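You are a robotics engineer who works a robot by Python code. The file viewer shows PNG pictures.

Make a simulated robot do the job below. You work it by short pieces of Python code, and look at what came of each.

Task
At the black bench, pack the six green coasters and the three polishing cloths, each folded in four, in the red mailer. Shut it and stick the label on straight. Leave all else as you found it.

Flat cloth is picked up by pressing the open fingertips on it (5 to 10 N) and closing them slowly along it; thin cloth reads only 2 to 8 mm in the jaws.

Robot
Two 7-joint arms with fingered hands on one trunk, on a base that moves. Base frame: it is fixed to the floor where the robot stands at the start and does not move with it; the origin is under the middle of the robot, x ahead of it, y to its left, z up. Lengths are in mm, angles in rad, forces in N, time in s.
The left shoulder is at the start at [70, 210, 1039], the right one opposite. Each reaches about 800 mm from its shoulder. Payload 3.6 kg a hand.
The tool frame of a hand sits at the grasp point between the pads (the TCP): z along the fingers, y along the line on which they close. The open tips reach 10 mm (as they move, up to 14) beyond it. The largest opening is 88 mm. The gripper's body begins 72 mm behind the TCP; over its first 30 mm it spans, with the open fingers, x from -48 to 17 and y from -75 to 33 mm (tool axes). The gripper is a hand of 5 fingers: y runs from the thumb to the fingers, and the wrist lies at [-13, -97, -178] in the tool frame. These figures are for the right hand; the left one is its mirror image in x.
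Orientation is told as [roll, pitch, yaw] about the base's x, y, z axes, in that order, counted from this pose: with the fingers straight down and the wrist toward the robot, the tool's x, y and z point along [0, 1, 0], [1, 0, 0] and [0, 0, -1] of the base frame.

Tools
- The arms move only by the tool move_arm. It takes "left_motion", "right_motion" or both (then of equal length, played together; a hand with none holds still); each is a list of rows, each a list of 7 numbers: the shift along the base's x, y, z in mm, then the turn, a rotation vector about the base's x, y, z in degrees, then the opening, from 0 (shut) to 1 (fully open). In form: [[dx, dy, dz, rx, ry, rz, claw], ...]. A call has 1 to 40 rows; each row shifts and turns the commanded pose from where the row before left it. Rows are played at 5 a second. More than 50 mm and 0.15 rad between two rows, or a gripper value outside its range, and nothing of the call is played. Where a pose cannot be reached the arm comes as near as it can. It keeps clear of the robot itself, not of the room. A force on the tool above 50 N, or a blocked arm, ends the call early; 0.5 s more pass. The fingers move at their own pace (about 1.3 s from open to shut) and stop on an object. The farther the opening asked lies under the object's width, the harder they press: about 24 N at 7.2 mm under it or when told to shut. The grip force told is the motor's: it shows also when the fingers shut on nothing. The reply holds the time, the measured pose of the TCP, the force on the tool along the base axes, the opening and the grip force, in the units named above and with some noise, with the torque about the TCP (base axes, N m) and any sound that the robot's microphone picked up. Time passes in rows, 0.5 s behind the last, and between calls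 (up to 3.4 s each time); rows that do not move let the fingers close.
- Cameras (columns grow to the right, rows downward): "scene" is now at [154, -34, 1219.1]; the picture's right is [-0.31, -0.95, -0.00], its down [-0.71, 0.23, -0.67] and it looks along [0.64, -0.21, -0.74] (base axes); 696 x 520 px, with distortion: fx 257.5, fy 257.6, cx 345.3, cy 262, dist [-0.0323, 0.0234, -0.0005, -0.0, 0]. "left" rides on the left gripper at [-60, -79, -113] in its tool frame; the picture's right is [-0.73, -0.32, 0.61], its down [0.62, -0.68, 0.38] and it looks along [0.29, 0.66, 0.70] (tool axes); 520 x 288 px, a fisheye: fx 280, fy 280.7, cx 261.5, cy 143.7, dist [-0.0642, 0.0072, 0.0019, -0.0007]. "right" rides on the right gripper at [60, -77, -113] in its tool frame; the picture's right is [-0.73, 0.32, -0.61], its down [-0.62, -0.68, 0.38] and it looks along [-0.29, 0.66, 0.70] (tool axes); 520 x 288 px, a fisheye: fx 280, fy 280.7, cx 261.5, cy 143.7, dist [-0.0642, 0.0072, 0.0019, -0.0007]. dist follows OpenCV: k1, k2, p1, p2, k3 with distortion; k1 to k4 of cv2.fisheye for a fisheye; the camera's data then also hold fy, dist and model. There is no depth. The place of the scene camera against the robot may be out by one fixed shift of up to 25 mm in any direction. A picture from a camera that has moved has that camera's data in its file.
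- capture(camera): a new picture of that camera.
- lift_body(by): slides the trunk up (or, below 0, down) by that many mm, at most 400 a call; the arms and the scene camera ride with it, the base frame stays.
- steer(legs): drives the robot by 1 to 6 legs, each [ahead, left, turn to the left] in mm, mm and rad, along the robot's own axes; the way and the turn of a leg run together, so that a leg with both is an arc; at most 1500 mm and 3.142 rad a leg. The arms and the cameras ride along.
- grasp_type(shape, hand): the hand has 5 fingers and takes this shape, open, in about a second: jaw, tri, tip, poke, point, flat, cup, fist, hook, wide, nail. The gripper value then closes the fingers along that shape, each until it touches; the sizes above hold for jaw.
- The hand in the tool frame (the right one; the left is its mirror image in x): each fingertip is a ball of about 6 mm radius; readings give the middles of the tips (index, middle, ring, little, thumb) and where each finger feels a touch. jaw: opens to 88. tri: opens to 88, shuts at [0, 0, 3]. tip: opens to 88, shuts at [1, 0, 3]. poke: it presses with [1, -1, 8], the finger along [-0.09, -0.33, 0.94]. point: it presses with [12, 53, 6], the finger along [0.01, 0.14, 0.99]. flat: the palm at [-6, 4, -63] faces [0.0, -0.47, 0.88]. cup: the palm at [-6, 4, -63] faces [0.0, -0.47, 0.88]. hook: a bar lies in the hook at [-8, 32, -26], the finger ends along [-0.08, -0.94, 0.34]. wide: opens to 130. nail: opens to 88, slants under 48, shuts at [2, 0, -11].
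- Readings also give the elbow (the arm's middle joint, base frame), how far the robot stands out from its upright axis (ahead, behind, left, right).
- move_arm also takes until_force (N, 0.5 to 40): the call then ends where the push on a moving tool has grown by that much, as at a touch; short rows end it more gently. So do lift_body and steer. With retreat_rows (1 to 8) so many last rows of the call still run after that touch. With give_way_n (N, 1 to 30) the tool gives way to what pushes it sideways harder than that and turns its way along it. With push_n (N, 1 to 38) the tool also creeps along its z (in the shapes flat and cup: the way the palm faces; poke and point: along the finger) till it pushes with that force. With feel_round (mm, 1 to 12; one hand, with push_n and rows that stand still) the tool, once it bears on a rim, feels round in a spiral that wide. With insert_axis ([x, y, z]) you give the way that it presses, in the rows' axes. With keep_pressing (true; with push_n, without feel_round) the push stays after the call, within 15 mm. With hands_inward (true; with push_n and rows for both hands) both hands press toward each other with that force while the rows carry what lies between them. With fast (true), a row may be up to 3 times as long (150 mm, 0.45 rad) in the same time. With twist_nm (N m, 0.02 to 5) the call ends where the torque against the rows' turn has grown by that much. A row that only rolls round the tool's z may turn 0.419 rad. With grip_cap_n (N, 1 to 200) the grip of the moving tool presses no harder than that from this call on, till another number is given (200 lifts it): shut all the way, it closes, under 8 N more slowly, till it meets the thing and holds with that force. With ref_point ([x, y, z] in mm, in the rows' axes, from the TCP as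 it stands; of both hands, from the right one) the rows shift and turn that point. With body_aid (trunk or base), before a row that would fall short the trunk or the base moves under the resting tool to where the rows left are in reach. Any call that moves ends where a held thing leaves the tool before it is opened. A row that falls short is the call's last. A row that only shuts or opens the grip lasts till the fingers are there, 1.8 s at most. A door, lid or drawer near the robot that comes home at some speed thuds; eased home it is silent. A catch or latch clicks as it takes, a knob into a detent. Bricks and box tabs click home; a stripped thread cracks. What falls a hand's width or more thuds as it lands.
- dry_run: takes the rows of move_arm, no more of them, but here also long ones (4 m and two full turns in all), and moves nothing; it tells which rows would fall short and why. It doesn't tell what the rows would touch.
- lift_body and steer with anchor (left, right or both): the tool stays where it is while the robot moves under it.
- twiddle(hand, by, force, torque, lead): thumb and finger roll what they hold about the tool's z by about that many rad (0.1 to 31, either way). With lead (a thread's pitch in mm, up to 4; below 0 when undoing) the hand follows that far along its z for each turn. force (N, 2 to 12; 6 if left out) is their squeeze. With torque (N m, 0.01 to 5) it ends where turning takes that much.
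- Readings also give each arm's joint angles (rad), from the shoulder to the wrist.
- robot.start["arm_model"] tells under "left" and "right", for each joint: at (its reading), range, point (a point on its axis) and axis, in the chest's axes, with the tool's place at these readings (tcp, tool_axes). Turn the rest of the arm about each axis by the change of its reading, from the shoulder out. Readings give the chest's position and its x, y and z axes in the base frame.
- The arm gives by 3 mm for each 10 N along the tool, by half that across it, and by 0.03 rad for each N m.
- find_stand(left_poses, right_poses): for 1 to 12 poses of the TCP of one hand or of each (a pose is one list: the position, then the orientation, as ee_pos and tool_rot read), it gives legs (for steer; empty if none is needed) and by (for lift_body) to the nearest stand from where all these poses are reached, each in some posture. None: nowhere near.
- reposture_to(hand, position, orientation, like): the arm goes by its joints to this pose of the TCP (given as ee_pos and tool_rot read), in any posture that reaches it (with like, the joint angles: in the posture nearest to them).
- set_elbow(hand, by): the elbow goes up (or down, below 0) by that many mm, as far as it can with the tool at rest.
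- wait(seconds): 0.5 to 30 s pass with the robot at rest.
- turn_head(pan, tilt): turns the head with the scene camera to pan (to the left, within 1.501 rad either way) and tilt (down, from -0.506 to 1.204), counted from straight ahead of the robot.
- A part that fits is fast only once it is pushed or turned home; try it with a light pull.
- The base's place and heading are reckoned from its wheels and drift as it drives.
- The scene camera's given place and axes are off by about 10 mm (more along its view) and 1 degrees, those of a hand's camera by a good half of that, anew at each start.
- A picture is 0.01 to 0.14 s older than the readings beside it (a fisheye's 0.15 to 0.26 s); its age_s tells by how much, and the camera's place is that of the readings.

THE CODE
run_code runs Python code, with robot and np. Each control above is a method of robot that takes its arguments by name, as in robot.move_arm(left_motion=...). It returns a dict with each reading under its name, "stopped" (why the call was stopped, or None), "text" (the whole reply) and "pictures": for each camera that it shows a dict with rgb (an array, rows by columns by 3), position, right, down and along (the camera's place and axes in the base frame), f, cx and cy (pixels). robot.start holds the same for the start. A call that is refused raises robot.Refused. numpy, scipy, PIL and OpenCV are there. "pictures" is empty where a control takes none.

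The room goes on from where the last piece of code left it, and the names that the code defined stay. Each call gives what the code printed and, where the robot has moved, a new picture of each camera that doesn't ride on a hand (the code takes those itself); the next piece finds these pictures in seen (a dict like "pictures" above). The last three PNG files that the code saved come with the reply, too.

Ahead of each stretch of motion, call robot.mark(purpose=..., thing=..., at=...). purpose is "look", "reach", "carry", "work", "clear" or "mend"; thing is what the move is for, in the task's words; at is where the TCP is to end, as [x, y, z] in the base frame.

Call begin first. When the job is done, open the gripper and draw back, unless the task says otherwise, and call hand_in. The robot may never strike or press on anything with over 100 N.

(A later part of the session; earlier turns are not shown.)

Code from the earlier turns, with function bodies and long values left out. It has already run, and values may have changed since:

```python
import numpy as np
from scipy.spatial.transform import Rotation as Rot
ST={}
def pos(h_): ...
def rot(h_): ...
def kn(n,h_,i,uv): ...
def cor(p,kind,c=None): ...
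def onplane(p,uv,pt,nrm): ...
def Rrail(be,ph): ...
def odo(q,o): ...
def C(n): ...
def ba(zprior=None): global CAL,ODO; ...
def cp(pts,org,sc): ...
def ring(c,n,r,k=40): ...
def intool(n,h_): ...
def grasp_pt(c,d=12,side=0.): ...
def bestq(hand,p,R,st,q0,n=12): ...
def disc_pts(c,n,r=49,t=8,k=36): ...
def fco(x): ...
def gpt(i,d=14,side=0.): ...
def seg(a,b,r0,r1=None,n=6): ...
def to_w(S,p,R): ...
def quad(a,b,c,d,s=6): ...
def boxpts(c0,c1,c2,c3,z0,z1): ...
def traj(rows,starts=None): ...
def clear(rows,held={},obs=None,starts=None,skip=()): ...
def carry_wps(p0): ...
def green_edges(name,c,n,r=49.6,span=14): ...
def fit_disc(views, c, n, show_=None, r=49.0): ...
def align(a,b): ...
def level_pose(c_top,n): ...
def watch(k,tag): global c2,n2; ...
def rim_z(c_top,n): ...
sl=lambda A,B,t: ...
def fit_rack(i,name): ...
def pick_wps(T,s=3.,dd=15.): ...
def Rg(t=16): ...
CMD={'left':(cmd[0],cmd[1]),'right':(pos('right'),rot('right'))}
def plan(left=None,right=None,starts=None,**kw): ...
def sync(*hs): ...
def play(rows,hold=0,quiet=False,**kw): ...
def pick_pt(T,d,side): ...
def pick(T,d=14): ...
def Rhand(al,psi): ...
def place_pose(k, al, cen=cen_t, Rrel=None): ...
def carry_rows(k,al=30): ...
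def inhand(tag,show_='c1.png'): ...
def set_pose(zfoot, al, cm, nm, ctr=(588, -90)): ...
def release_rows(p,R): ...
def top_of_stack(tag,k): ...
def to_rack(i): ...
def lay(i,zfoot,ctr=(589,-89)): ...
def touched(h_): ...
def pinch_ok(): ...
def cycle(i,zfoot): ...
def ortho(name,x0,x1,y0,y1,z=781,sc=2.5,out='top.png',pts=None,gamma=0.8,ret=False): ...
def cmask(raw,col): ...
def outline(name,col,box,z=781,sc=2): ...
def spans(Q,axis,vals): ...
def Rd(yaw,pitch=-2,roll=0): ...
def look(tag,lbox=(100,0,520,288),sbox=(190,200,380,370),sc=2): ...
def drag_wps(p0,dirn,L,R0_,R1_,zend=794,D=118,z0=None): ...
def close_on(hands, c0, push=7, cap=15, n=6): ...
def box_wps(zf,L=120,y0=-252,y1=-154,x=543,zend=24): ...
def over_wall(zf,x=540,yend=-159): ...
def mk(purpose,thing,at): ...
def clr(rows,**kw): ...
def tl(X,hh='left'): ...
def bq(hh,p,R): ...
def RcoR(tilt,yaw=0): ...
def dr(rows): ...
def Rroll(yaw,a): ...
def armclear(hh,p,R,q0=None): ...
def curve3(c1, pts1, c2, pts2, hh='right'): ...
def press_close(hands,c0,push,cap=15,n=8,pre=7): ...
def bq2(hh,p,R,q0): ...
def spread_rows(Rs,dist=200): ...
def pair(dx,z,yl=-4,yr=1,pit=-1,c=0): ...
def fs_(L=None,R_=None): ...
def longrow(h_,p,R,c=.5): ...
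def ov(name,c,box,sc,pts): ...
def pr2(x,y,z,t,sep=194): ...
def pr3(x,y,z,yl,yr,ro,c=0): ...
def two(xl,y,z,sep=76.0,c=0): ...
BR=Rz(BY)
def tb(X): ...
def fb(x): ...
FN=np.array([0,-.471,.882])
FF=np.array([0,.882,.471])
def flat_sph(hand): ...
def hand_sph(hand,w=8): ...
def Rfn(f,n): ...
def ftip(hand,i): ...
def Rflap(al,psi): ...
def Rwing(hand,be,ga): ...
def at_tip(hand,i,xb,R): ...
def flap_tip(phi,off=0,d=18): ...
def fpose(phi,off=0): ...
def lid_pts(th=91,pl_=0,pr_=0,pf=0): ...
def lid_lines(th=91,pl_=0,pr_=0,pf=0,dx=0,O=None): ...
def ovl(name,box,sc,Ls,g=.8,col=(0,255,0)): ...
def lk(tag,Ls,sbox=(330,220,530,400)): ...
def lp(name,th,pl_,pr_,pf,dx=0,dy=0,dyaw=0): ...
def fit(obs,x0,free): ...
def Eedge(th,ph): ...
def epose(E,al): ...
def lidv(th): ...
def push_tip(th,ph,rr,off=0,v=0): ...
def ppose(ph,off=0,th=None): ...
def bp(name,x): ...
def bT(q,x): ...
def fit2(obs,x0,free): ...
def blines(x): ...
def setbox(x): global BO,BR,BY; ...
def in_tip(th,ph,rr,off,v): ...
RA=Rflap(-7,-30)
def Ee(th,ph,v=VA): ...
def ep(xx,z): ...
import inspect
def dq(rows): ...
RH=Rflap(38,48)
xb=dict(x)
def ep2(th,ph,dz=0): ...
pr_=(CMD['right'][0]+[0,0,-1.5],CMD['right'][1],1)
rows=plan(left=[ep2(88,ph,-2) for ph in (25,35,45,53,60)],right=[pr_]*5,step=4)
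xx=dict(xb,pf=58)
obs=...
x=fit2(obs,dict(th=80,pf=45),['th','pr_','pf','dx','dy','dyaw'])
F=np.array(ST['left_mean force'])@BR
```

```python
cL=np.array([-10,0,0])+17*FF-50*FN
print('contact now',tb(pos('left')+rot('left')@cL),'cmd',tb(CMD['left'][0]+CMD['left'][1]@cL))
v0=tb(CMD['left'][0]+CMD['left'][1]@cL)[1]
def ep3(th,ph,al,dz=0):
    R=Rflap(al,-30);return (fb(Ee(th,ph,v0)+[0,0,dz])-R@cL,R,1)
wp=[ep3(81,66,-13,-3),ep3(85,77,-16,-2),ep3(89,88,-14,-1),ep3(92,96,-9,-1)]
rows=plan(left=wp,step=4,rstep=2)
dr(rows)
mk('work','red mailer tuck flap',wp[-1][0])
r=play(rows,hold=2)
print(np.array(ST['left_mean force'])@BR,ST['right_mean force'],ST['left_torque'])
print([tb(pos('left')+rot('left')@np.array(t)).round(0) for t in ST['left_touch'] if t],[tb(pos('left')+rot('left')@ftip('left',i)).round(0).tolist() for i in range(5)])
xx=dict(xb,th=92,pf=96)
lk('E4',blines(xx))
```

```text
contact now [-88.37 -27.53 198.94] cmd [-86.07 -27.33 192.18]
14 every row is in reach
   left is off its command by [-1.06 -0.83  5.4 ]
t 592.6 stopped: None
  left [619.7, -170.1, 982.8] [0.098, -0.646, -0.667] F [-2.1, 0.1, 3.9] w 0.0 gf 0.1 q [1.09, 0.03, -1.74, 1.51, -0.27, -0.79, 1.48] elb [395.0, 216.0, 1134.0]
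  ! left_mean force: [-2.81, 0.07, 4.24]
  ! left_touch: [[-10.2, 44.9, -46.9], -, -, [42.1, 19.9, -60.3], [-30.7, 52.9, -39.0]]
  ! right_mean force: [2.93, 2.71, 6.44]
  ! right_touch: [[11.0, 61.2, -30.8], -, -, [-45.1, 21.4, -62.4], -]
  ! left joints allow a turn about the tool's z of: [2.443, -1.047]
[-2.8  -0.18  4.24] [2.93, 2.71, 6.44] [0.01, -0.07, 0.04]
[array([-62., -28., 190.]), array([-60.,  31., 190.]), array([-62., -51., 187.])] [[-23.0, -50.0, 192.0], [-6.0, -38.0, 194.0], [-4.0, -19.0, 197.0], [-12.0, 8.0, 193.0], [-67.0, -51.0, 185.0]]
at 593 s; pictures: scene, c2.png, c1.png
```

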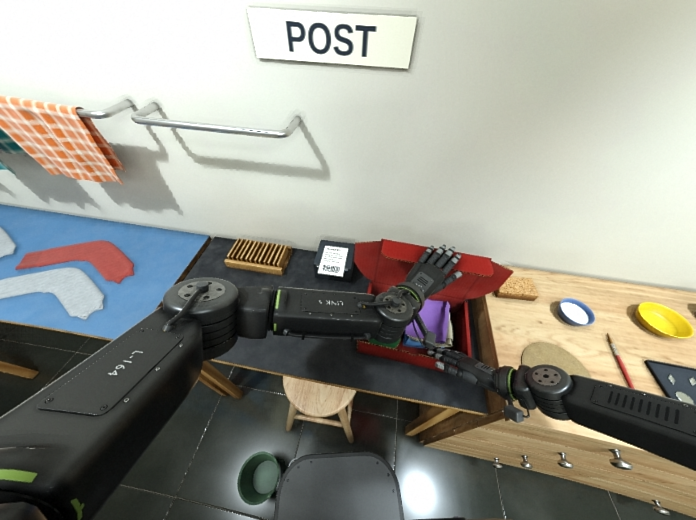

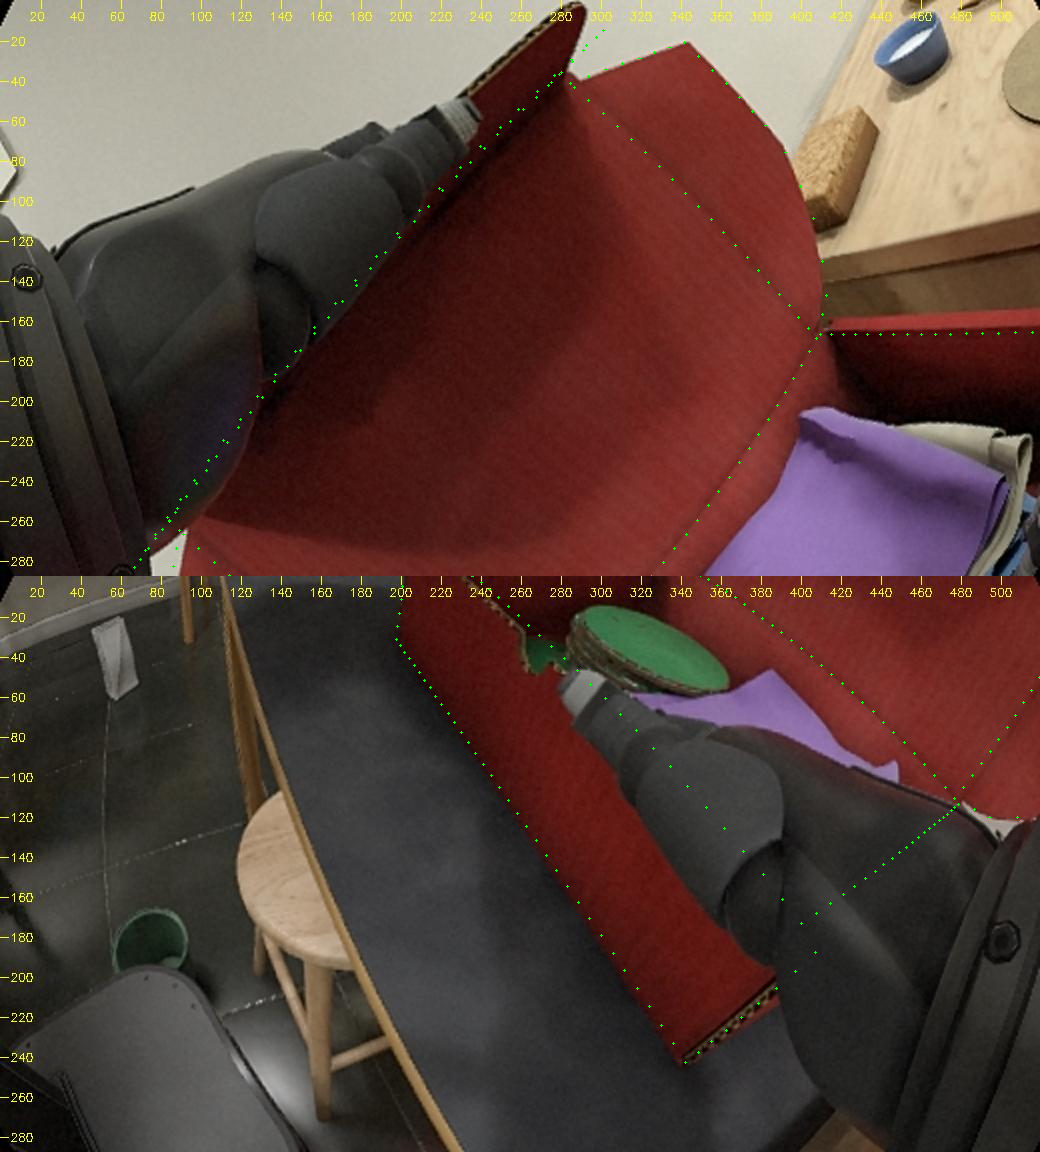

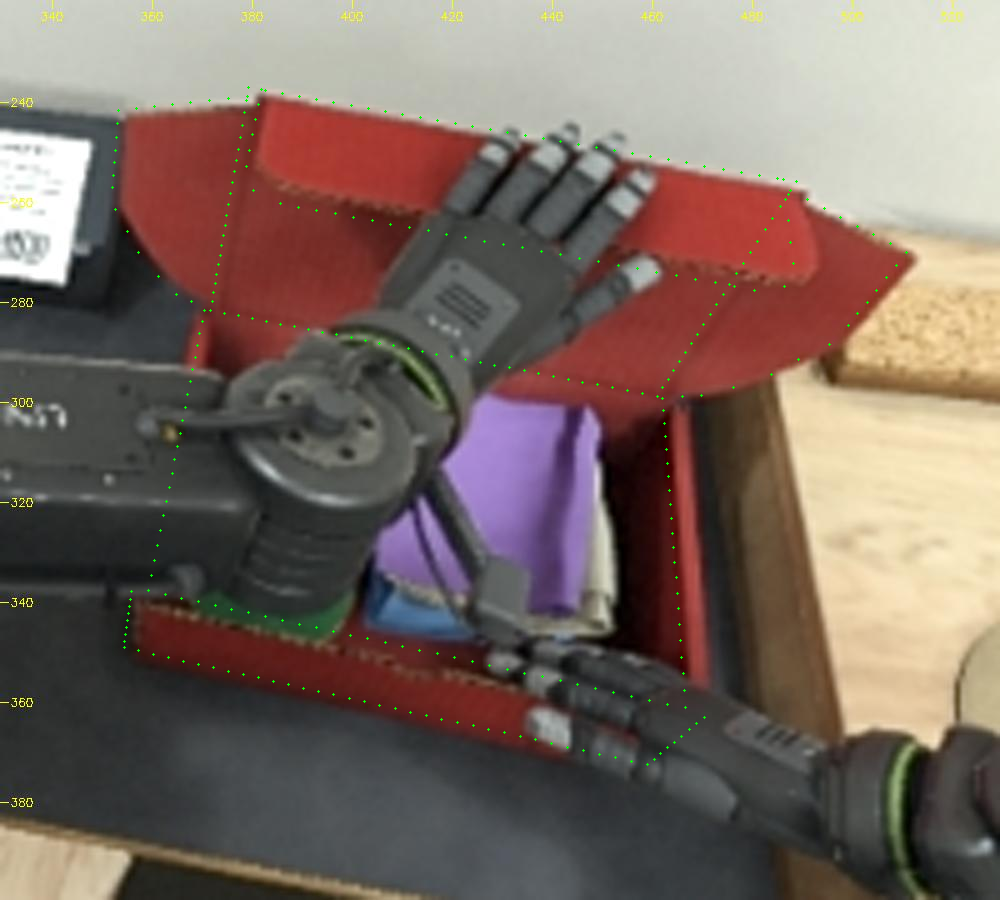

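```python
obs=[('sE4','HR',(463,300.5)),('sE4','TR',(490.5,258)),('sE4','TL',(381,239)),('sE4','wR',(512.8,271)),('sE4','fR',(492,274)),('sE4','fL',(382.5,253.5)),('sE4','wL',(354.5,243)),
('lE4','TR',(285,35)),('lE4','wR',(343.5,21)),('lE4','HR',(410,164)),('lE4','fR',(289,2)),
('rE4','bNR',(340,242.5)),('rE4','bNL',(200,33)),('rE4','HR',(481,114))]
x=fit2(obs,dict(th=90,pf=85),['th','pr_','pf','dx','dy','dyaw']);xb=dict(x)
cE=np.array([-10,0,0])+17*FF-56*FN
e0=tb(CMD['left'][0]+CMD['left'][1]@cE);print(e0,tb(pos('left')+rot('left')@cE),Ee(x['th'],x['pf']))
RT=Rflap(2,-30)
pT=fb(e0+[9,0,2])-RT@cE
print([tb(pT+RT@ftip('left',i)).round(0).tolist() for i in range(5)])
```

```text
{'th': 91.5, 'pr_': -0.4, 'pf': 83.5, 'dx': 0.7, 'dy': 0.7, 'dyaw': -0.8} [ 0. -1.  1. -1. -1. -2. -1. -0. -2.  0. -0.  0.  0. -1. -1. -1. -0. -1.  1.  1. -0. -1.  1.  1. -0. -2. -1.  1.]
[-59.06 -27.34 178.22] [-61.13 -27.65 183.81] [-59.09 -10.   187.18]
[[-11.0, -50.0, 180.0], [6.0, -38.0, 179.0], [9.0, -18.0, 181.0], [-0.0, 9.0, 180.0], [-56.0, -51.0, 182.0]]
at 593 s; pictures: none, as the robot has not moved
```

```python
sync('left')
pT=fb(e0+[9,0,8.5])-RT@cE
mk('work','red mailer lid',pT)
r=play(plan(left=[(pT,RT,1)],step=4,rstep=2.5),quiet=True)
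r=play({'left_motion':[[0,0,0,0,0,0,1]]*6},push_n=18,keep_pressing=True)
print([tb(pos('left')+rot('left')@np.array(t)).round(0) for t in ST['left_touch'] if t],[tb(pos('left')+rot('left')@np.array(t)).round(0).tolist() for t in ST['left_fingertips']])
xx=dict(xb,th=94,pf=92)
lk('E5',blines(xx))
```

```text
t 596.5 stopped: None
  left [618.9, -169.6, 982.7] [-0.01, -0.49, -0.611] F [-1.4, 0.4, 15.3] w 0.0 gf 0.3 q [1.2, 0.01, -1.75, 1.5, 0.06, -0.76, 1.4] elb [409.0, 213.0, 1161.0]
  ! left_mean force: [-1.45, 0.55, 11.78]
  ! left_still pressing with: 18
  ! left_touch: [[-10.2, 80.2, -18.8], [9.5, 75.8, -21.0], [27.4, 68.8, -25.1], [45.6, 61.6, -28.2], [-32.8, 51.1, -37.1]]
  ! right_mean force: [2.75, 2.84, 5.44]
  ! right_touch: [[10.6, 63.3, -30.7], -, -, [-44.9, 21.0, -62.3], -]
  ! left joints allow a turn about the tool's z of: [1.745, -0.873]
[array([-13., -50., 181.]), array([ -7., -31., 181.]), array([ -5., -11., 181.]), array([ -3.,   9., 180.]), array([-54., -52., 184.])] [[-13.0, -50.0, 185.0], [5.0, -38.0, 185.0], [7.0, -18.0, 184.0], [-2.0, 9.0, 184.0], [-59.0, -52.0, 185.0]]
at 597 s; pictures: scene, c2.png, c1.png
```

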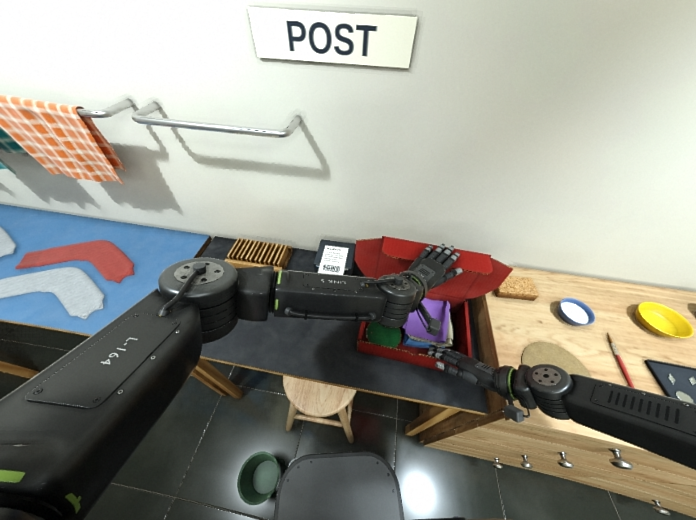

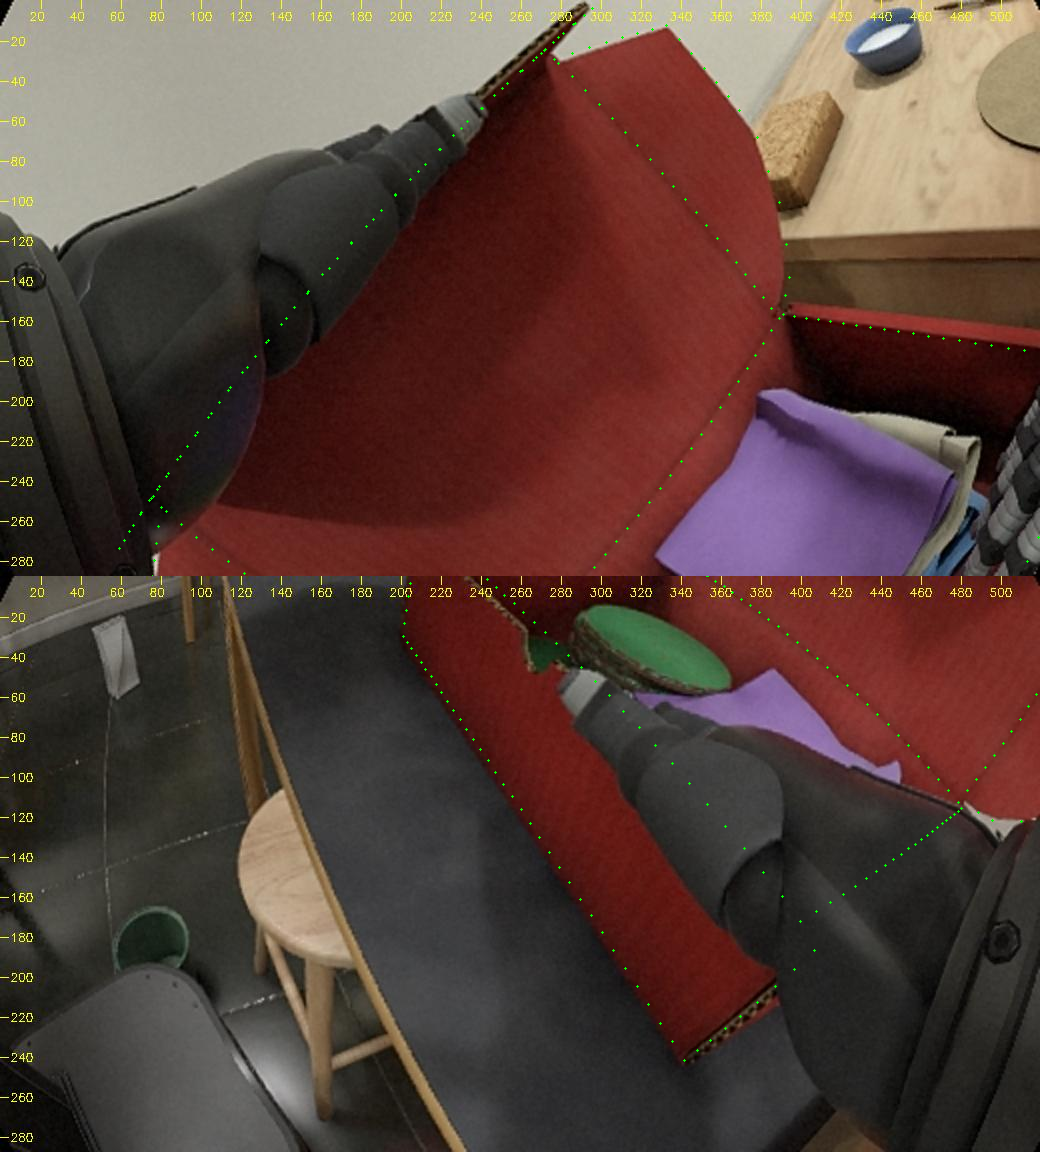

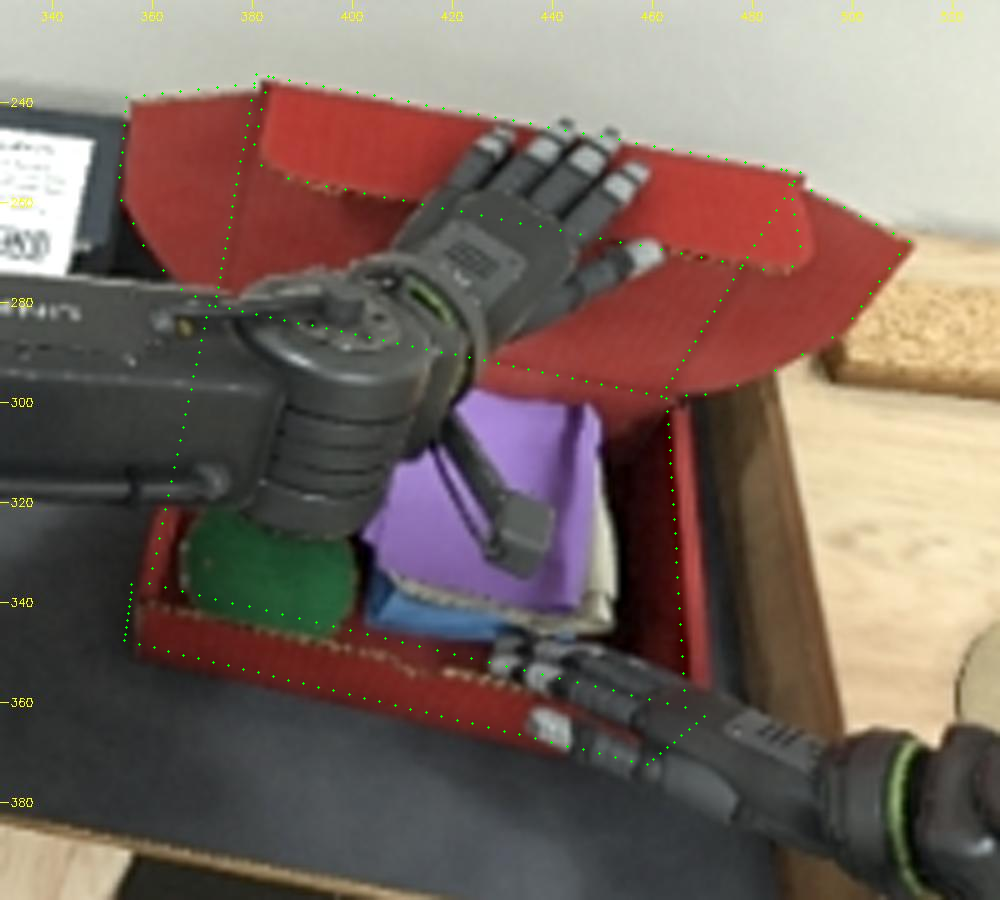

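```python
xb.update(th=93.5,pf=92,dx=0,dy=0,dyaw=-0.3);setbox(xb)
def wingv(hand,th,ph):
    es,en=lidv(th);sg=1 if hand=='left' else -1;p=np.radians(ph);ev=np.array([0,1.,0])
    return sg*128*ev-1.5*en,sg*np.cos(p)*ev+np.sin(p)*en,es,sg*np.sin(p)*ev-np.cos(p)*en
def wpose(hand,th,ph,be,ga,s=110,d=18,off=0,R=None):
    o,ew,es,Nw=wingv(hand,th,ph);sg=1 if hand=='left' else -1
    R=Rwing(hand,be,ga) if R is None else R;b=np.radians(be);h=np.array([np.cos(b),-sg*np.sin(b),0]);n=np.array([-np.sin(b),-sg*np.cos(b),0])
    if ph<90-be: t=o+63*ew+1.5*Nw+s*es+d*h-(7+off)*n
    else: t=o+(63-d)*ew+s*es+(7.7+off)*Nw
    return (at_tip(hand,0,t,R),R,1)
for be0,be1,ga in [(45,30,45),(50,35,45),(55,40,50),(40,25,50),(45,30,55)]:
    pre=wpose('right',93.5,0,be0,ga,off=14)
    wp=[(CMD['right'][0]+[-3,-10,45],CMD['right'][1],1),(pre[0]+BR@[-70,-22,10],sl(RH,pre[1],.75),1),pre]+[wpose('right',93.5,ph,be0+(be1-be0)*ph/90,ga) for ph in (0,15,30,45,60,75,90)]
    rows=plan(right=wp,step=30)
    print(be0,be1,ga,len(rows['right_motion']),dq(rows),bq('right',*pre[:2]),bq('right',*wp[-1][:2]))
print(pre[0],wp[-1][0])
```

```text
box [ 681.3 -165.4  856. ] -5.4
45 30 45 17 OK (0.34, [0.87, 1.34, -1.25, 1.23, 2.52, -1.07, 0.29]) (0.47, [1.27, 1.61, -1.84, 1.93, 2.39, -0.41, 0.67])
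50 35 45 17 OK (0.23, [0.91, 1.29, -1.26, 1.13, 2.5, -1.19, 0.23]) (0.39, [1.35, 1.59, -1.9, 1.86, 2.47, -0.52, 0.54])
55 40 50 17 OK (0.17, [1.41, 1.22, -1.91, 1.04, 2.65, -1.24, 0.15]) (0.53, [0.41, 1.55, -0.88, 1.8, 2.33, -0.71, 0.67])
40 25 50 17 OK (0.42, [0.92, 1.38, -1.28, 1.33, 2.42, -1.0, 0.49]) (0.53, [0.27, 1.61, -0.81, 1.98, 2.11, -0.38, 1.08])
45 30 55 17 OK (0.3, [1.54, 1.3, -2.02, 1.24, 2.56, -1.06, 0.42]) (0.6, [0.04, 1.56, -0.48, 1.91, 2.07, -0.62, 1.11])
[ 630.13 -345.36 1010.57] [ 568.41 -263.62 1013.41]
at 597 s; pictures: scene
```

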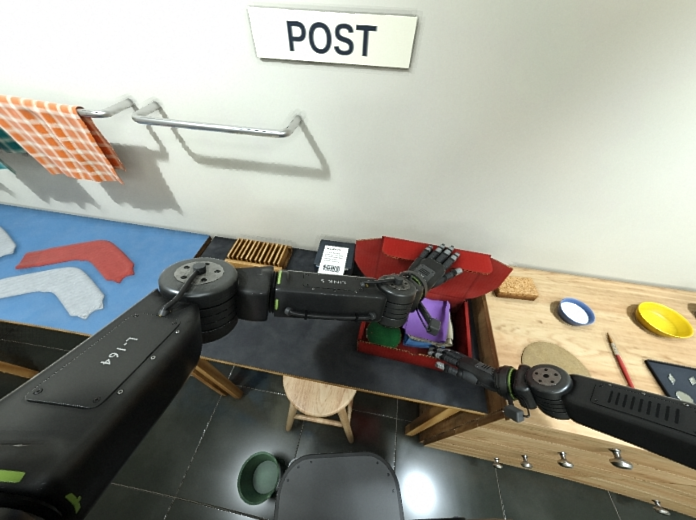

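```python
be0,be1,ga=50,35,45
pre=wpose('right',93.5,0,be0,ga,off=6)
wpA=[(CMD['right'][0]+[-3,-14,50],CMD['right'][1],1),(pre[0]+BR@[-95,-45,0],sl(RH,pre[1],.7),1),(pre[0]+BR@[-12,-28,0],pre[1],1),pre]
rowsA=plan(right=wpA,step=24)
dr(rowsA);clr(rowsA)
wpB=[wpose('right',93.5,ph,be0+(be1-be0)*ph/90,ga) for ph in (0,15,30,45,60,75,88)]
rows=plan(right=wpA+wpB,step=24);clr(rows)
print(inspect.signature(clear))
```

```text
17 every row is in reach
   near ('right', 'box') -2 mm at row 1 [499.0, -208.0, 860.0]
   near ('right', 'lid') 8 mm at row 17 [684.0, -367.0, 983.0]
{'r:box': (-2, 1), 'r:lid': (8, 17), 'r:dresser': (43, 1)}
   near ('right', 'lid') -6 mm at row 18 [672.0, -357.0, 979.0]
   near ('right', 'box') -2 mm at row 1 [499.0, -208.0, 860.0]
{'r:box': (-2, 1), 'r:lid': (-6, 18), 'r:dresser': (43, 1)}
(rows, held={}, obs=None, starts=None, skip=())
at 597 s; pictures: scene
```

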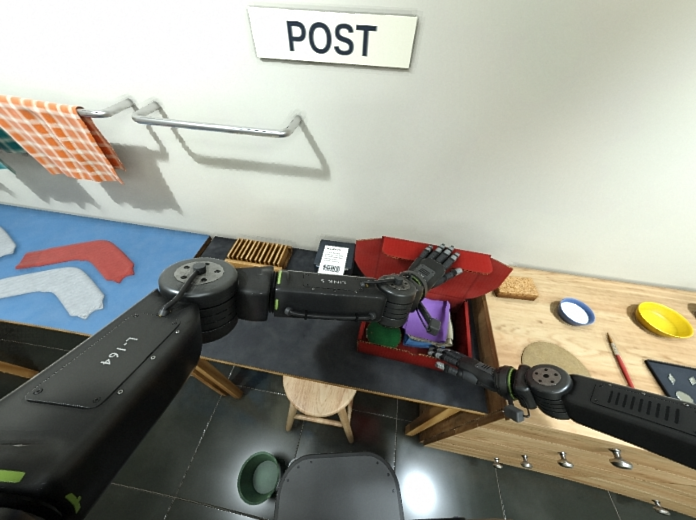

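```python
def hh_gap(pl,Rl,pr,Rr):
    A=flat_sph('left');B=flat_sph('right');a=pl+A[:,:3]@Rl.T;b=pr+B[:,:3]@Rr.T
    return (np.linalg.norm(a[:,None]-b[None],axis=2)-A[:,3][:,None]-B[:,3][None]).min()
print([round(hh_gap(pos('left'),rot('left'),w[0],w[1])) for w in wpA+wpB])
mk('reach','red mailer side flap',pre[0])
r=play(rowsA,hold=1)
print(ST['left_force'],tb(pos('left')))
lk('E6',blines(xb))
```

```text
[123, 162, 165, 140, 135, 131, 125, 116, 107, 96, 86]
t 601.6 stopped: None
  right [617.9, -348.6, 1001.6] [1.145, 0.679, 0.127] F [-0.2, 0.3, -1.0] w 0.0 gf 0.1 q [0.56, 1.27, -0.79, 1.2, 2.33, -1.22, 0.33] elb [323.0, -493.0, 1196.0]
  ! left_still pressing with: 18
  ! left_touch: [[-9.4, 78.1, -13.0], [8.7, 89.2, -13.8], [27.8, 81.7, -17.8], [46.1, 60.4, -25.6], -]
  ! right joints allow a turn about the tool's z of: [0.524, -0.698]
[-1.0, 1.5, 18.0] [-60.36 -10.13 122.3 ]
at 602 s; pictures: scene, c2.png, c1.png
```

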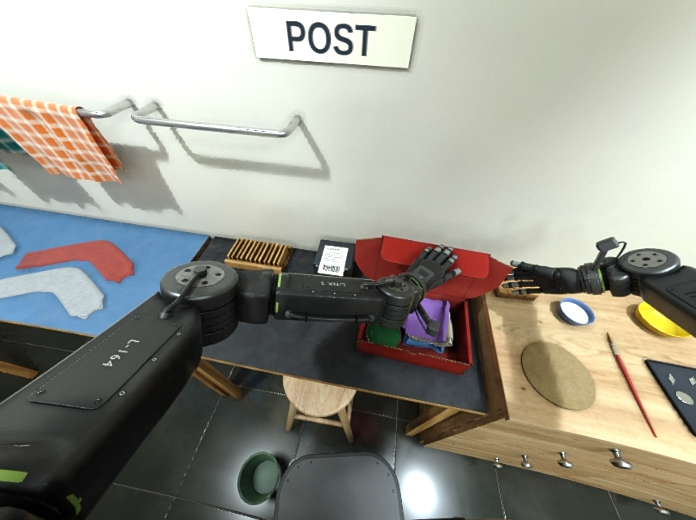

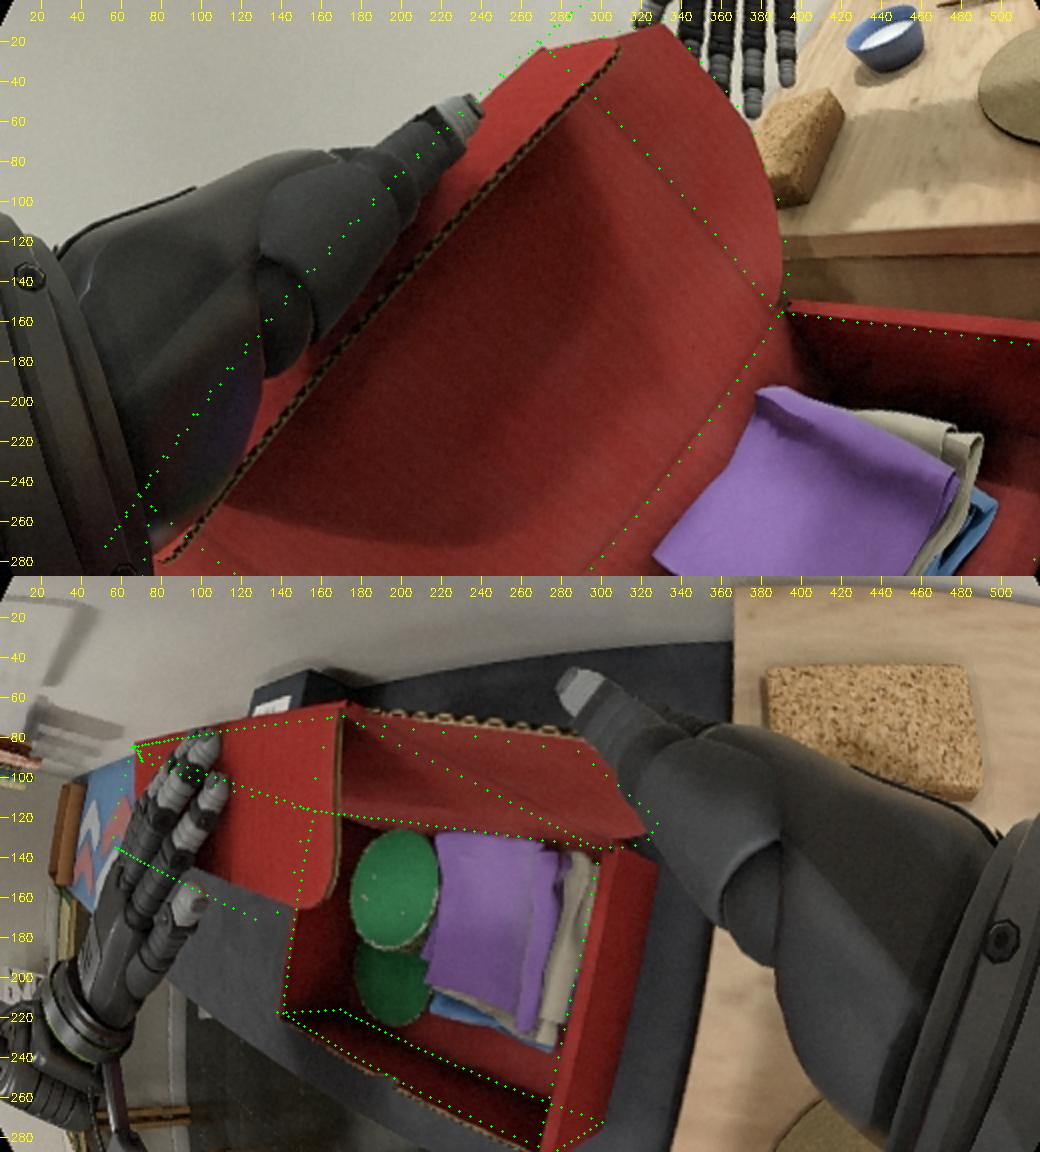

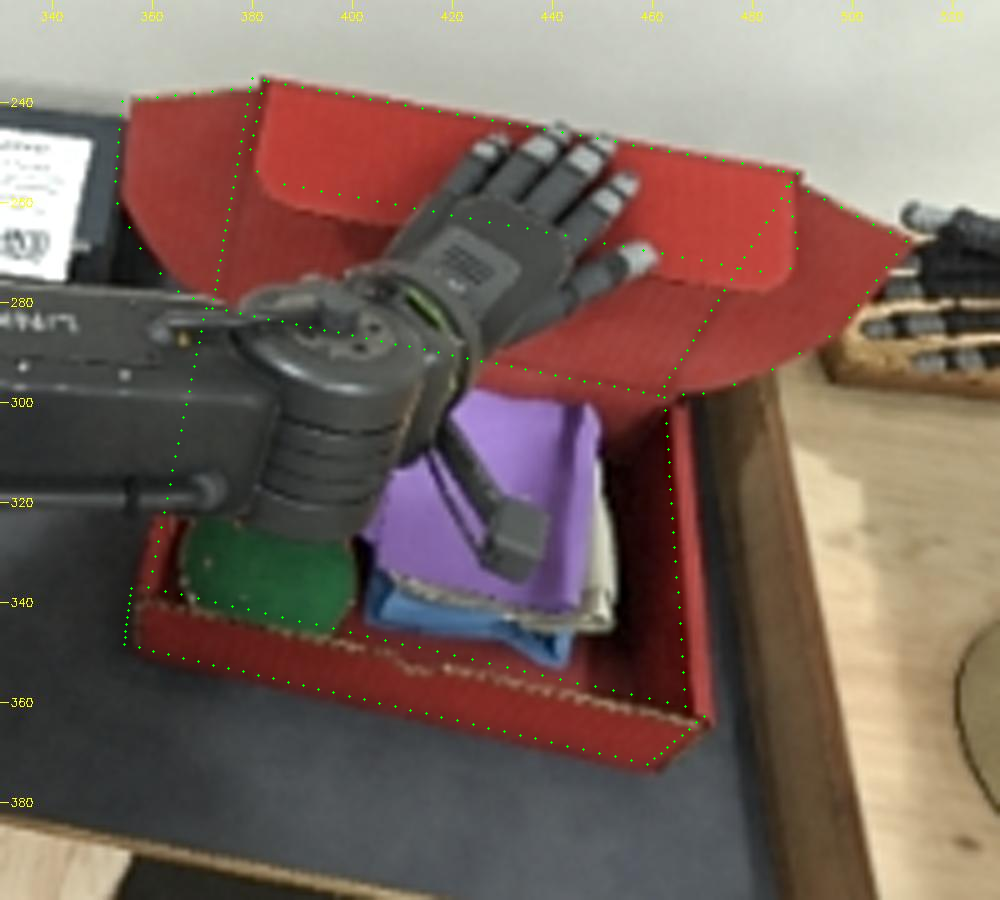

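```python
rows=plan(right=wpB,step=6,rstep=2)
mk('work','red mailer side flap',wpB[-1][0])
r=play(rows,hold=2,until_force=16)
print(ST['left_force'],tb(pos('left')),[tb(pos('right')+rot('right')@np.array(t)).round(0) for t in ST['right_touch'] if t])
xx=dict(xb,pr_=86,pf=108)
lk('E7',blines(xx))
```

```text
t 606.9 stopped: None
  right [558.6, -276.4, 1003.5] [1.141, 0.677, -0.131] F [1.6, -2.5, 0.0] w 0.0 gf 0.0 q [0.26, 1.61, -0.84, 1.86, 2.57, -0.51, 0.46] elb [272.0, -523.0, 1273.0]
  ! left_mean force: [-1.67, 1.16, 18.66]
  ! left_still pressing with: 18
  ! left_touch: [-, [8.7, 87.9, -12.7], [28.2, 80.9, -17.5], -, -]
  ! right_mean force: [1.85, -2.68, -0.4]
  ! right_touch: [[10.4, 79.9, -16.6], -, -, -, -]
  ! right joints allow a turn about the tool's z of: [1.047, 0.0]
[-1.7, 1.2, 18.6] [-61.16 -10.2  123.4 ] [array([ -39., -135.,  110.])]
at 607 s; pictures: scene, c2.png, c1.png
```

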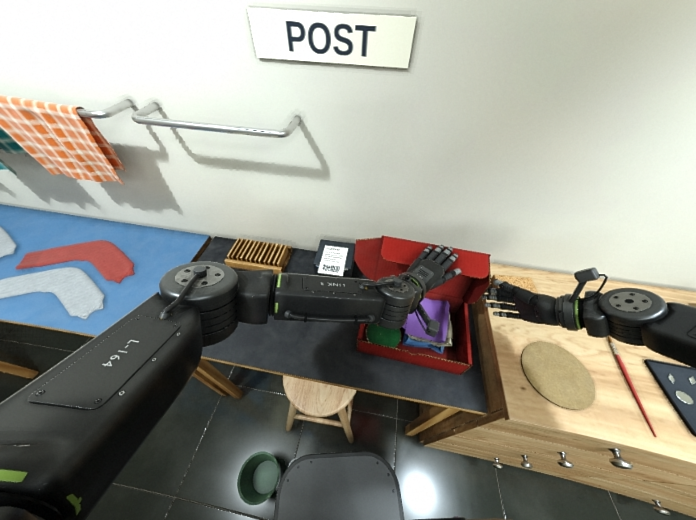

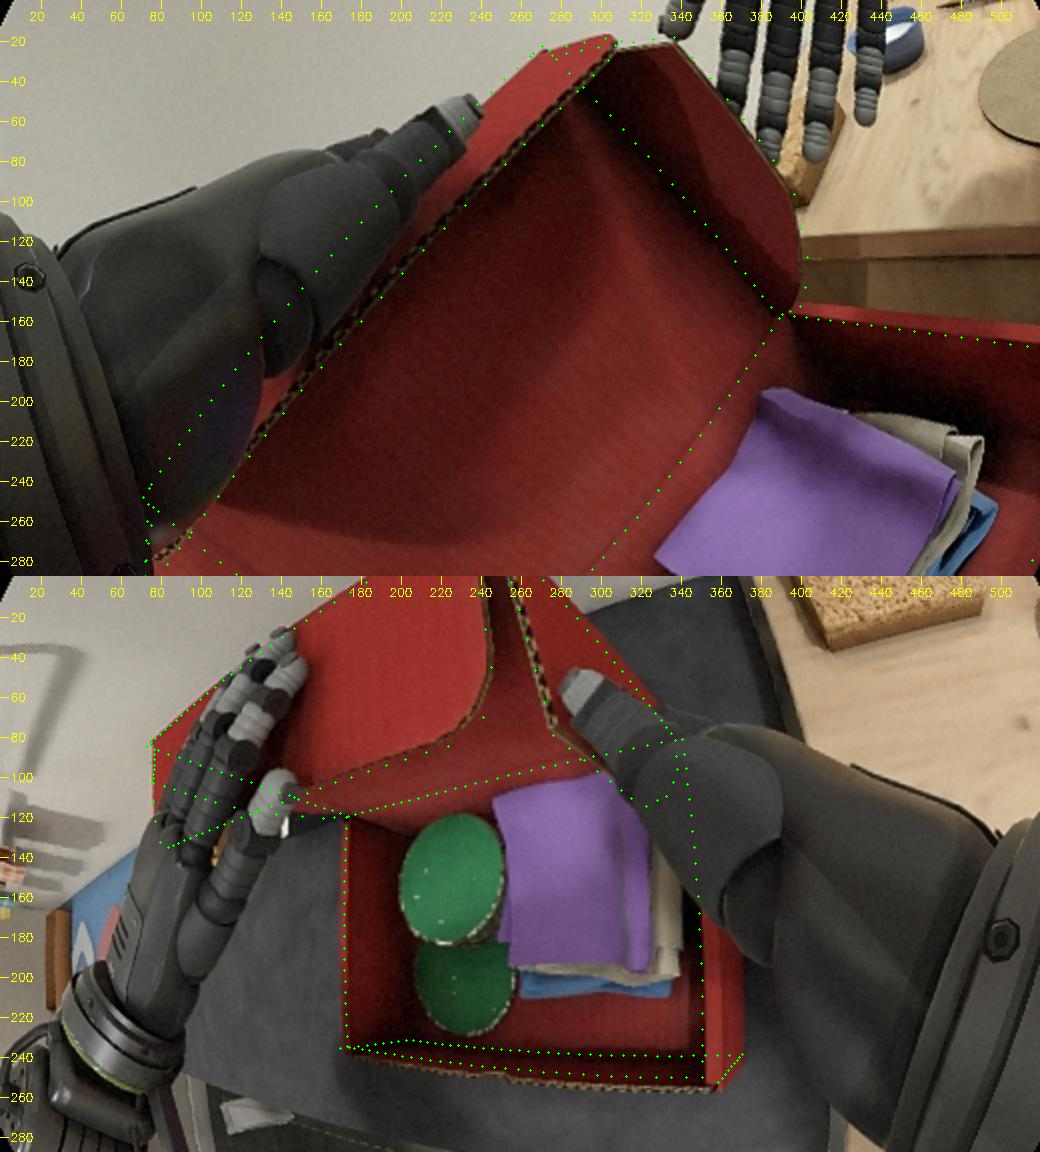

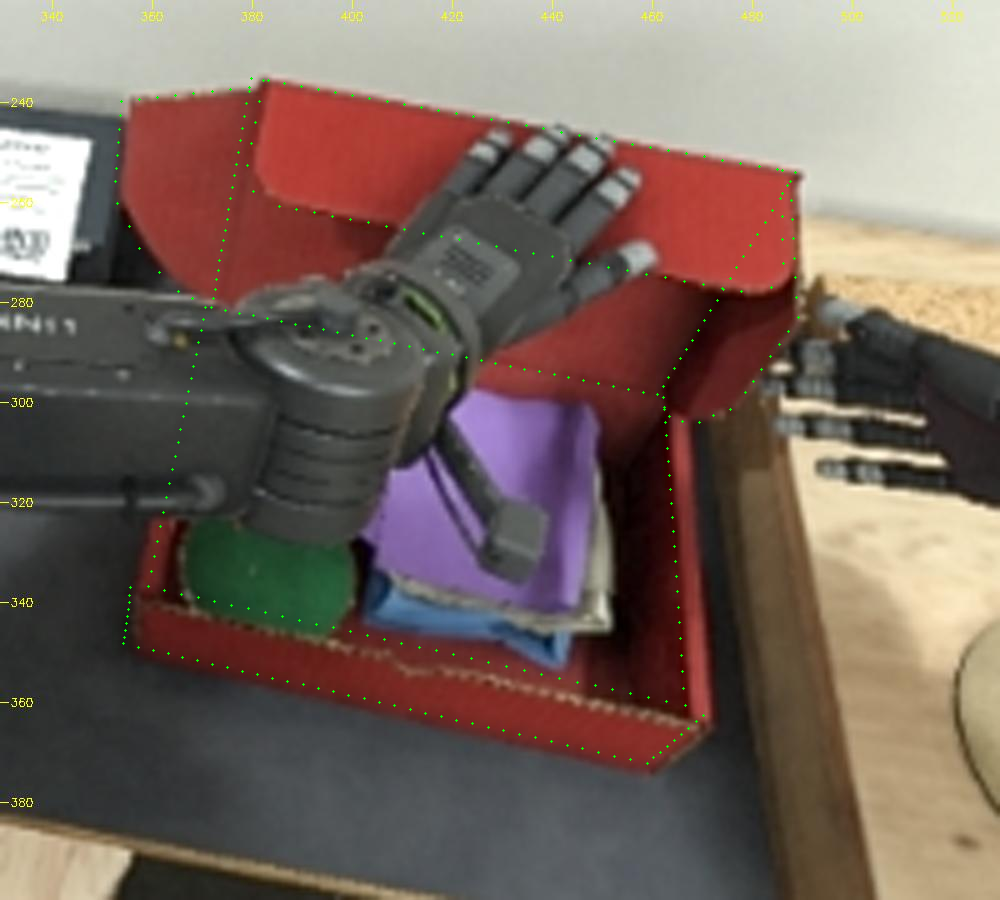

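```python
Rr=CMD['right'][1]
p1=CMD['right'][0]+BR@[-6,-36,12]
mk('clear','red mailer side flap',p1)
r=play(plan(right=[(CMD['right'][0]+BR@[2,-18,2],Rr,1),(p1,Rr,1)],step=9),hold=1)
print(ST['left_force'],tb(pos('left')))
xx=dict(xb,pr_=65,pf=108)
lk('E8',blines(xx))
```

```text
t 608.8 stopped: None
  right [548.9, -310.4, 1016.2] [1.145, 0.679, -0.124] F [0.6, -0.3, -0.7] w 80.5 gf 0.1 q [0.28, 1.7, -0.91, 1.82, 2.79, -0.58, 0.26] elb [263.0, -525.0, 1299.9]
  ! left_still pressing with: 18
  ! left_touch: [-, [8.7, 88.5, -13.3], [27.4, 81.1, -17.0], [46.4, 62.0, -25.7], -]
  ! right joints allow a turn about the tool's z of: [1.047, 0.0]
[-0.9, 0.8, 18.2] [-60.76 -10.16 123.7 ]
at 609 s; pictures: scene, c2.png, c1.png
```

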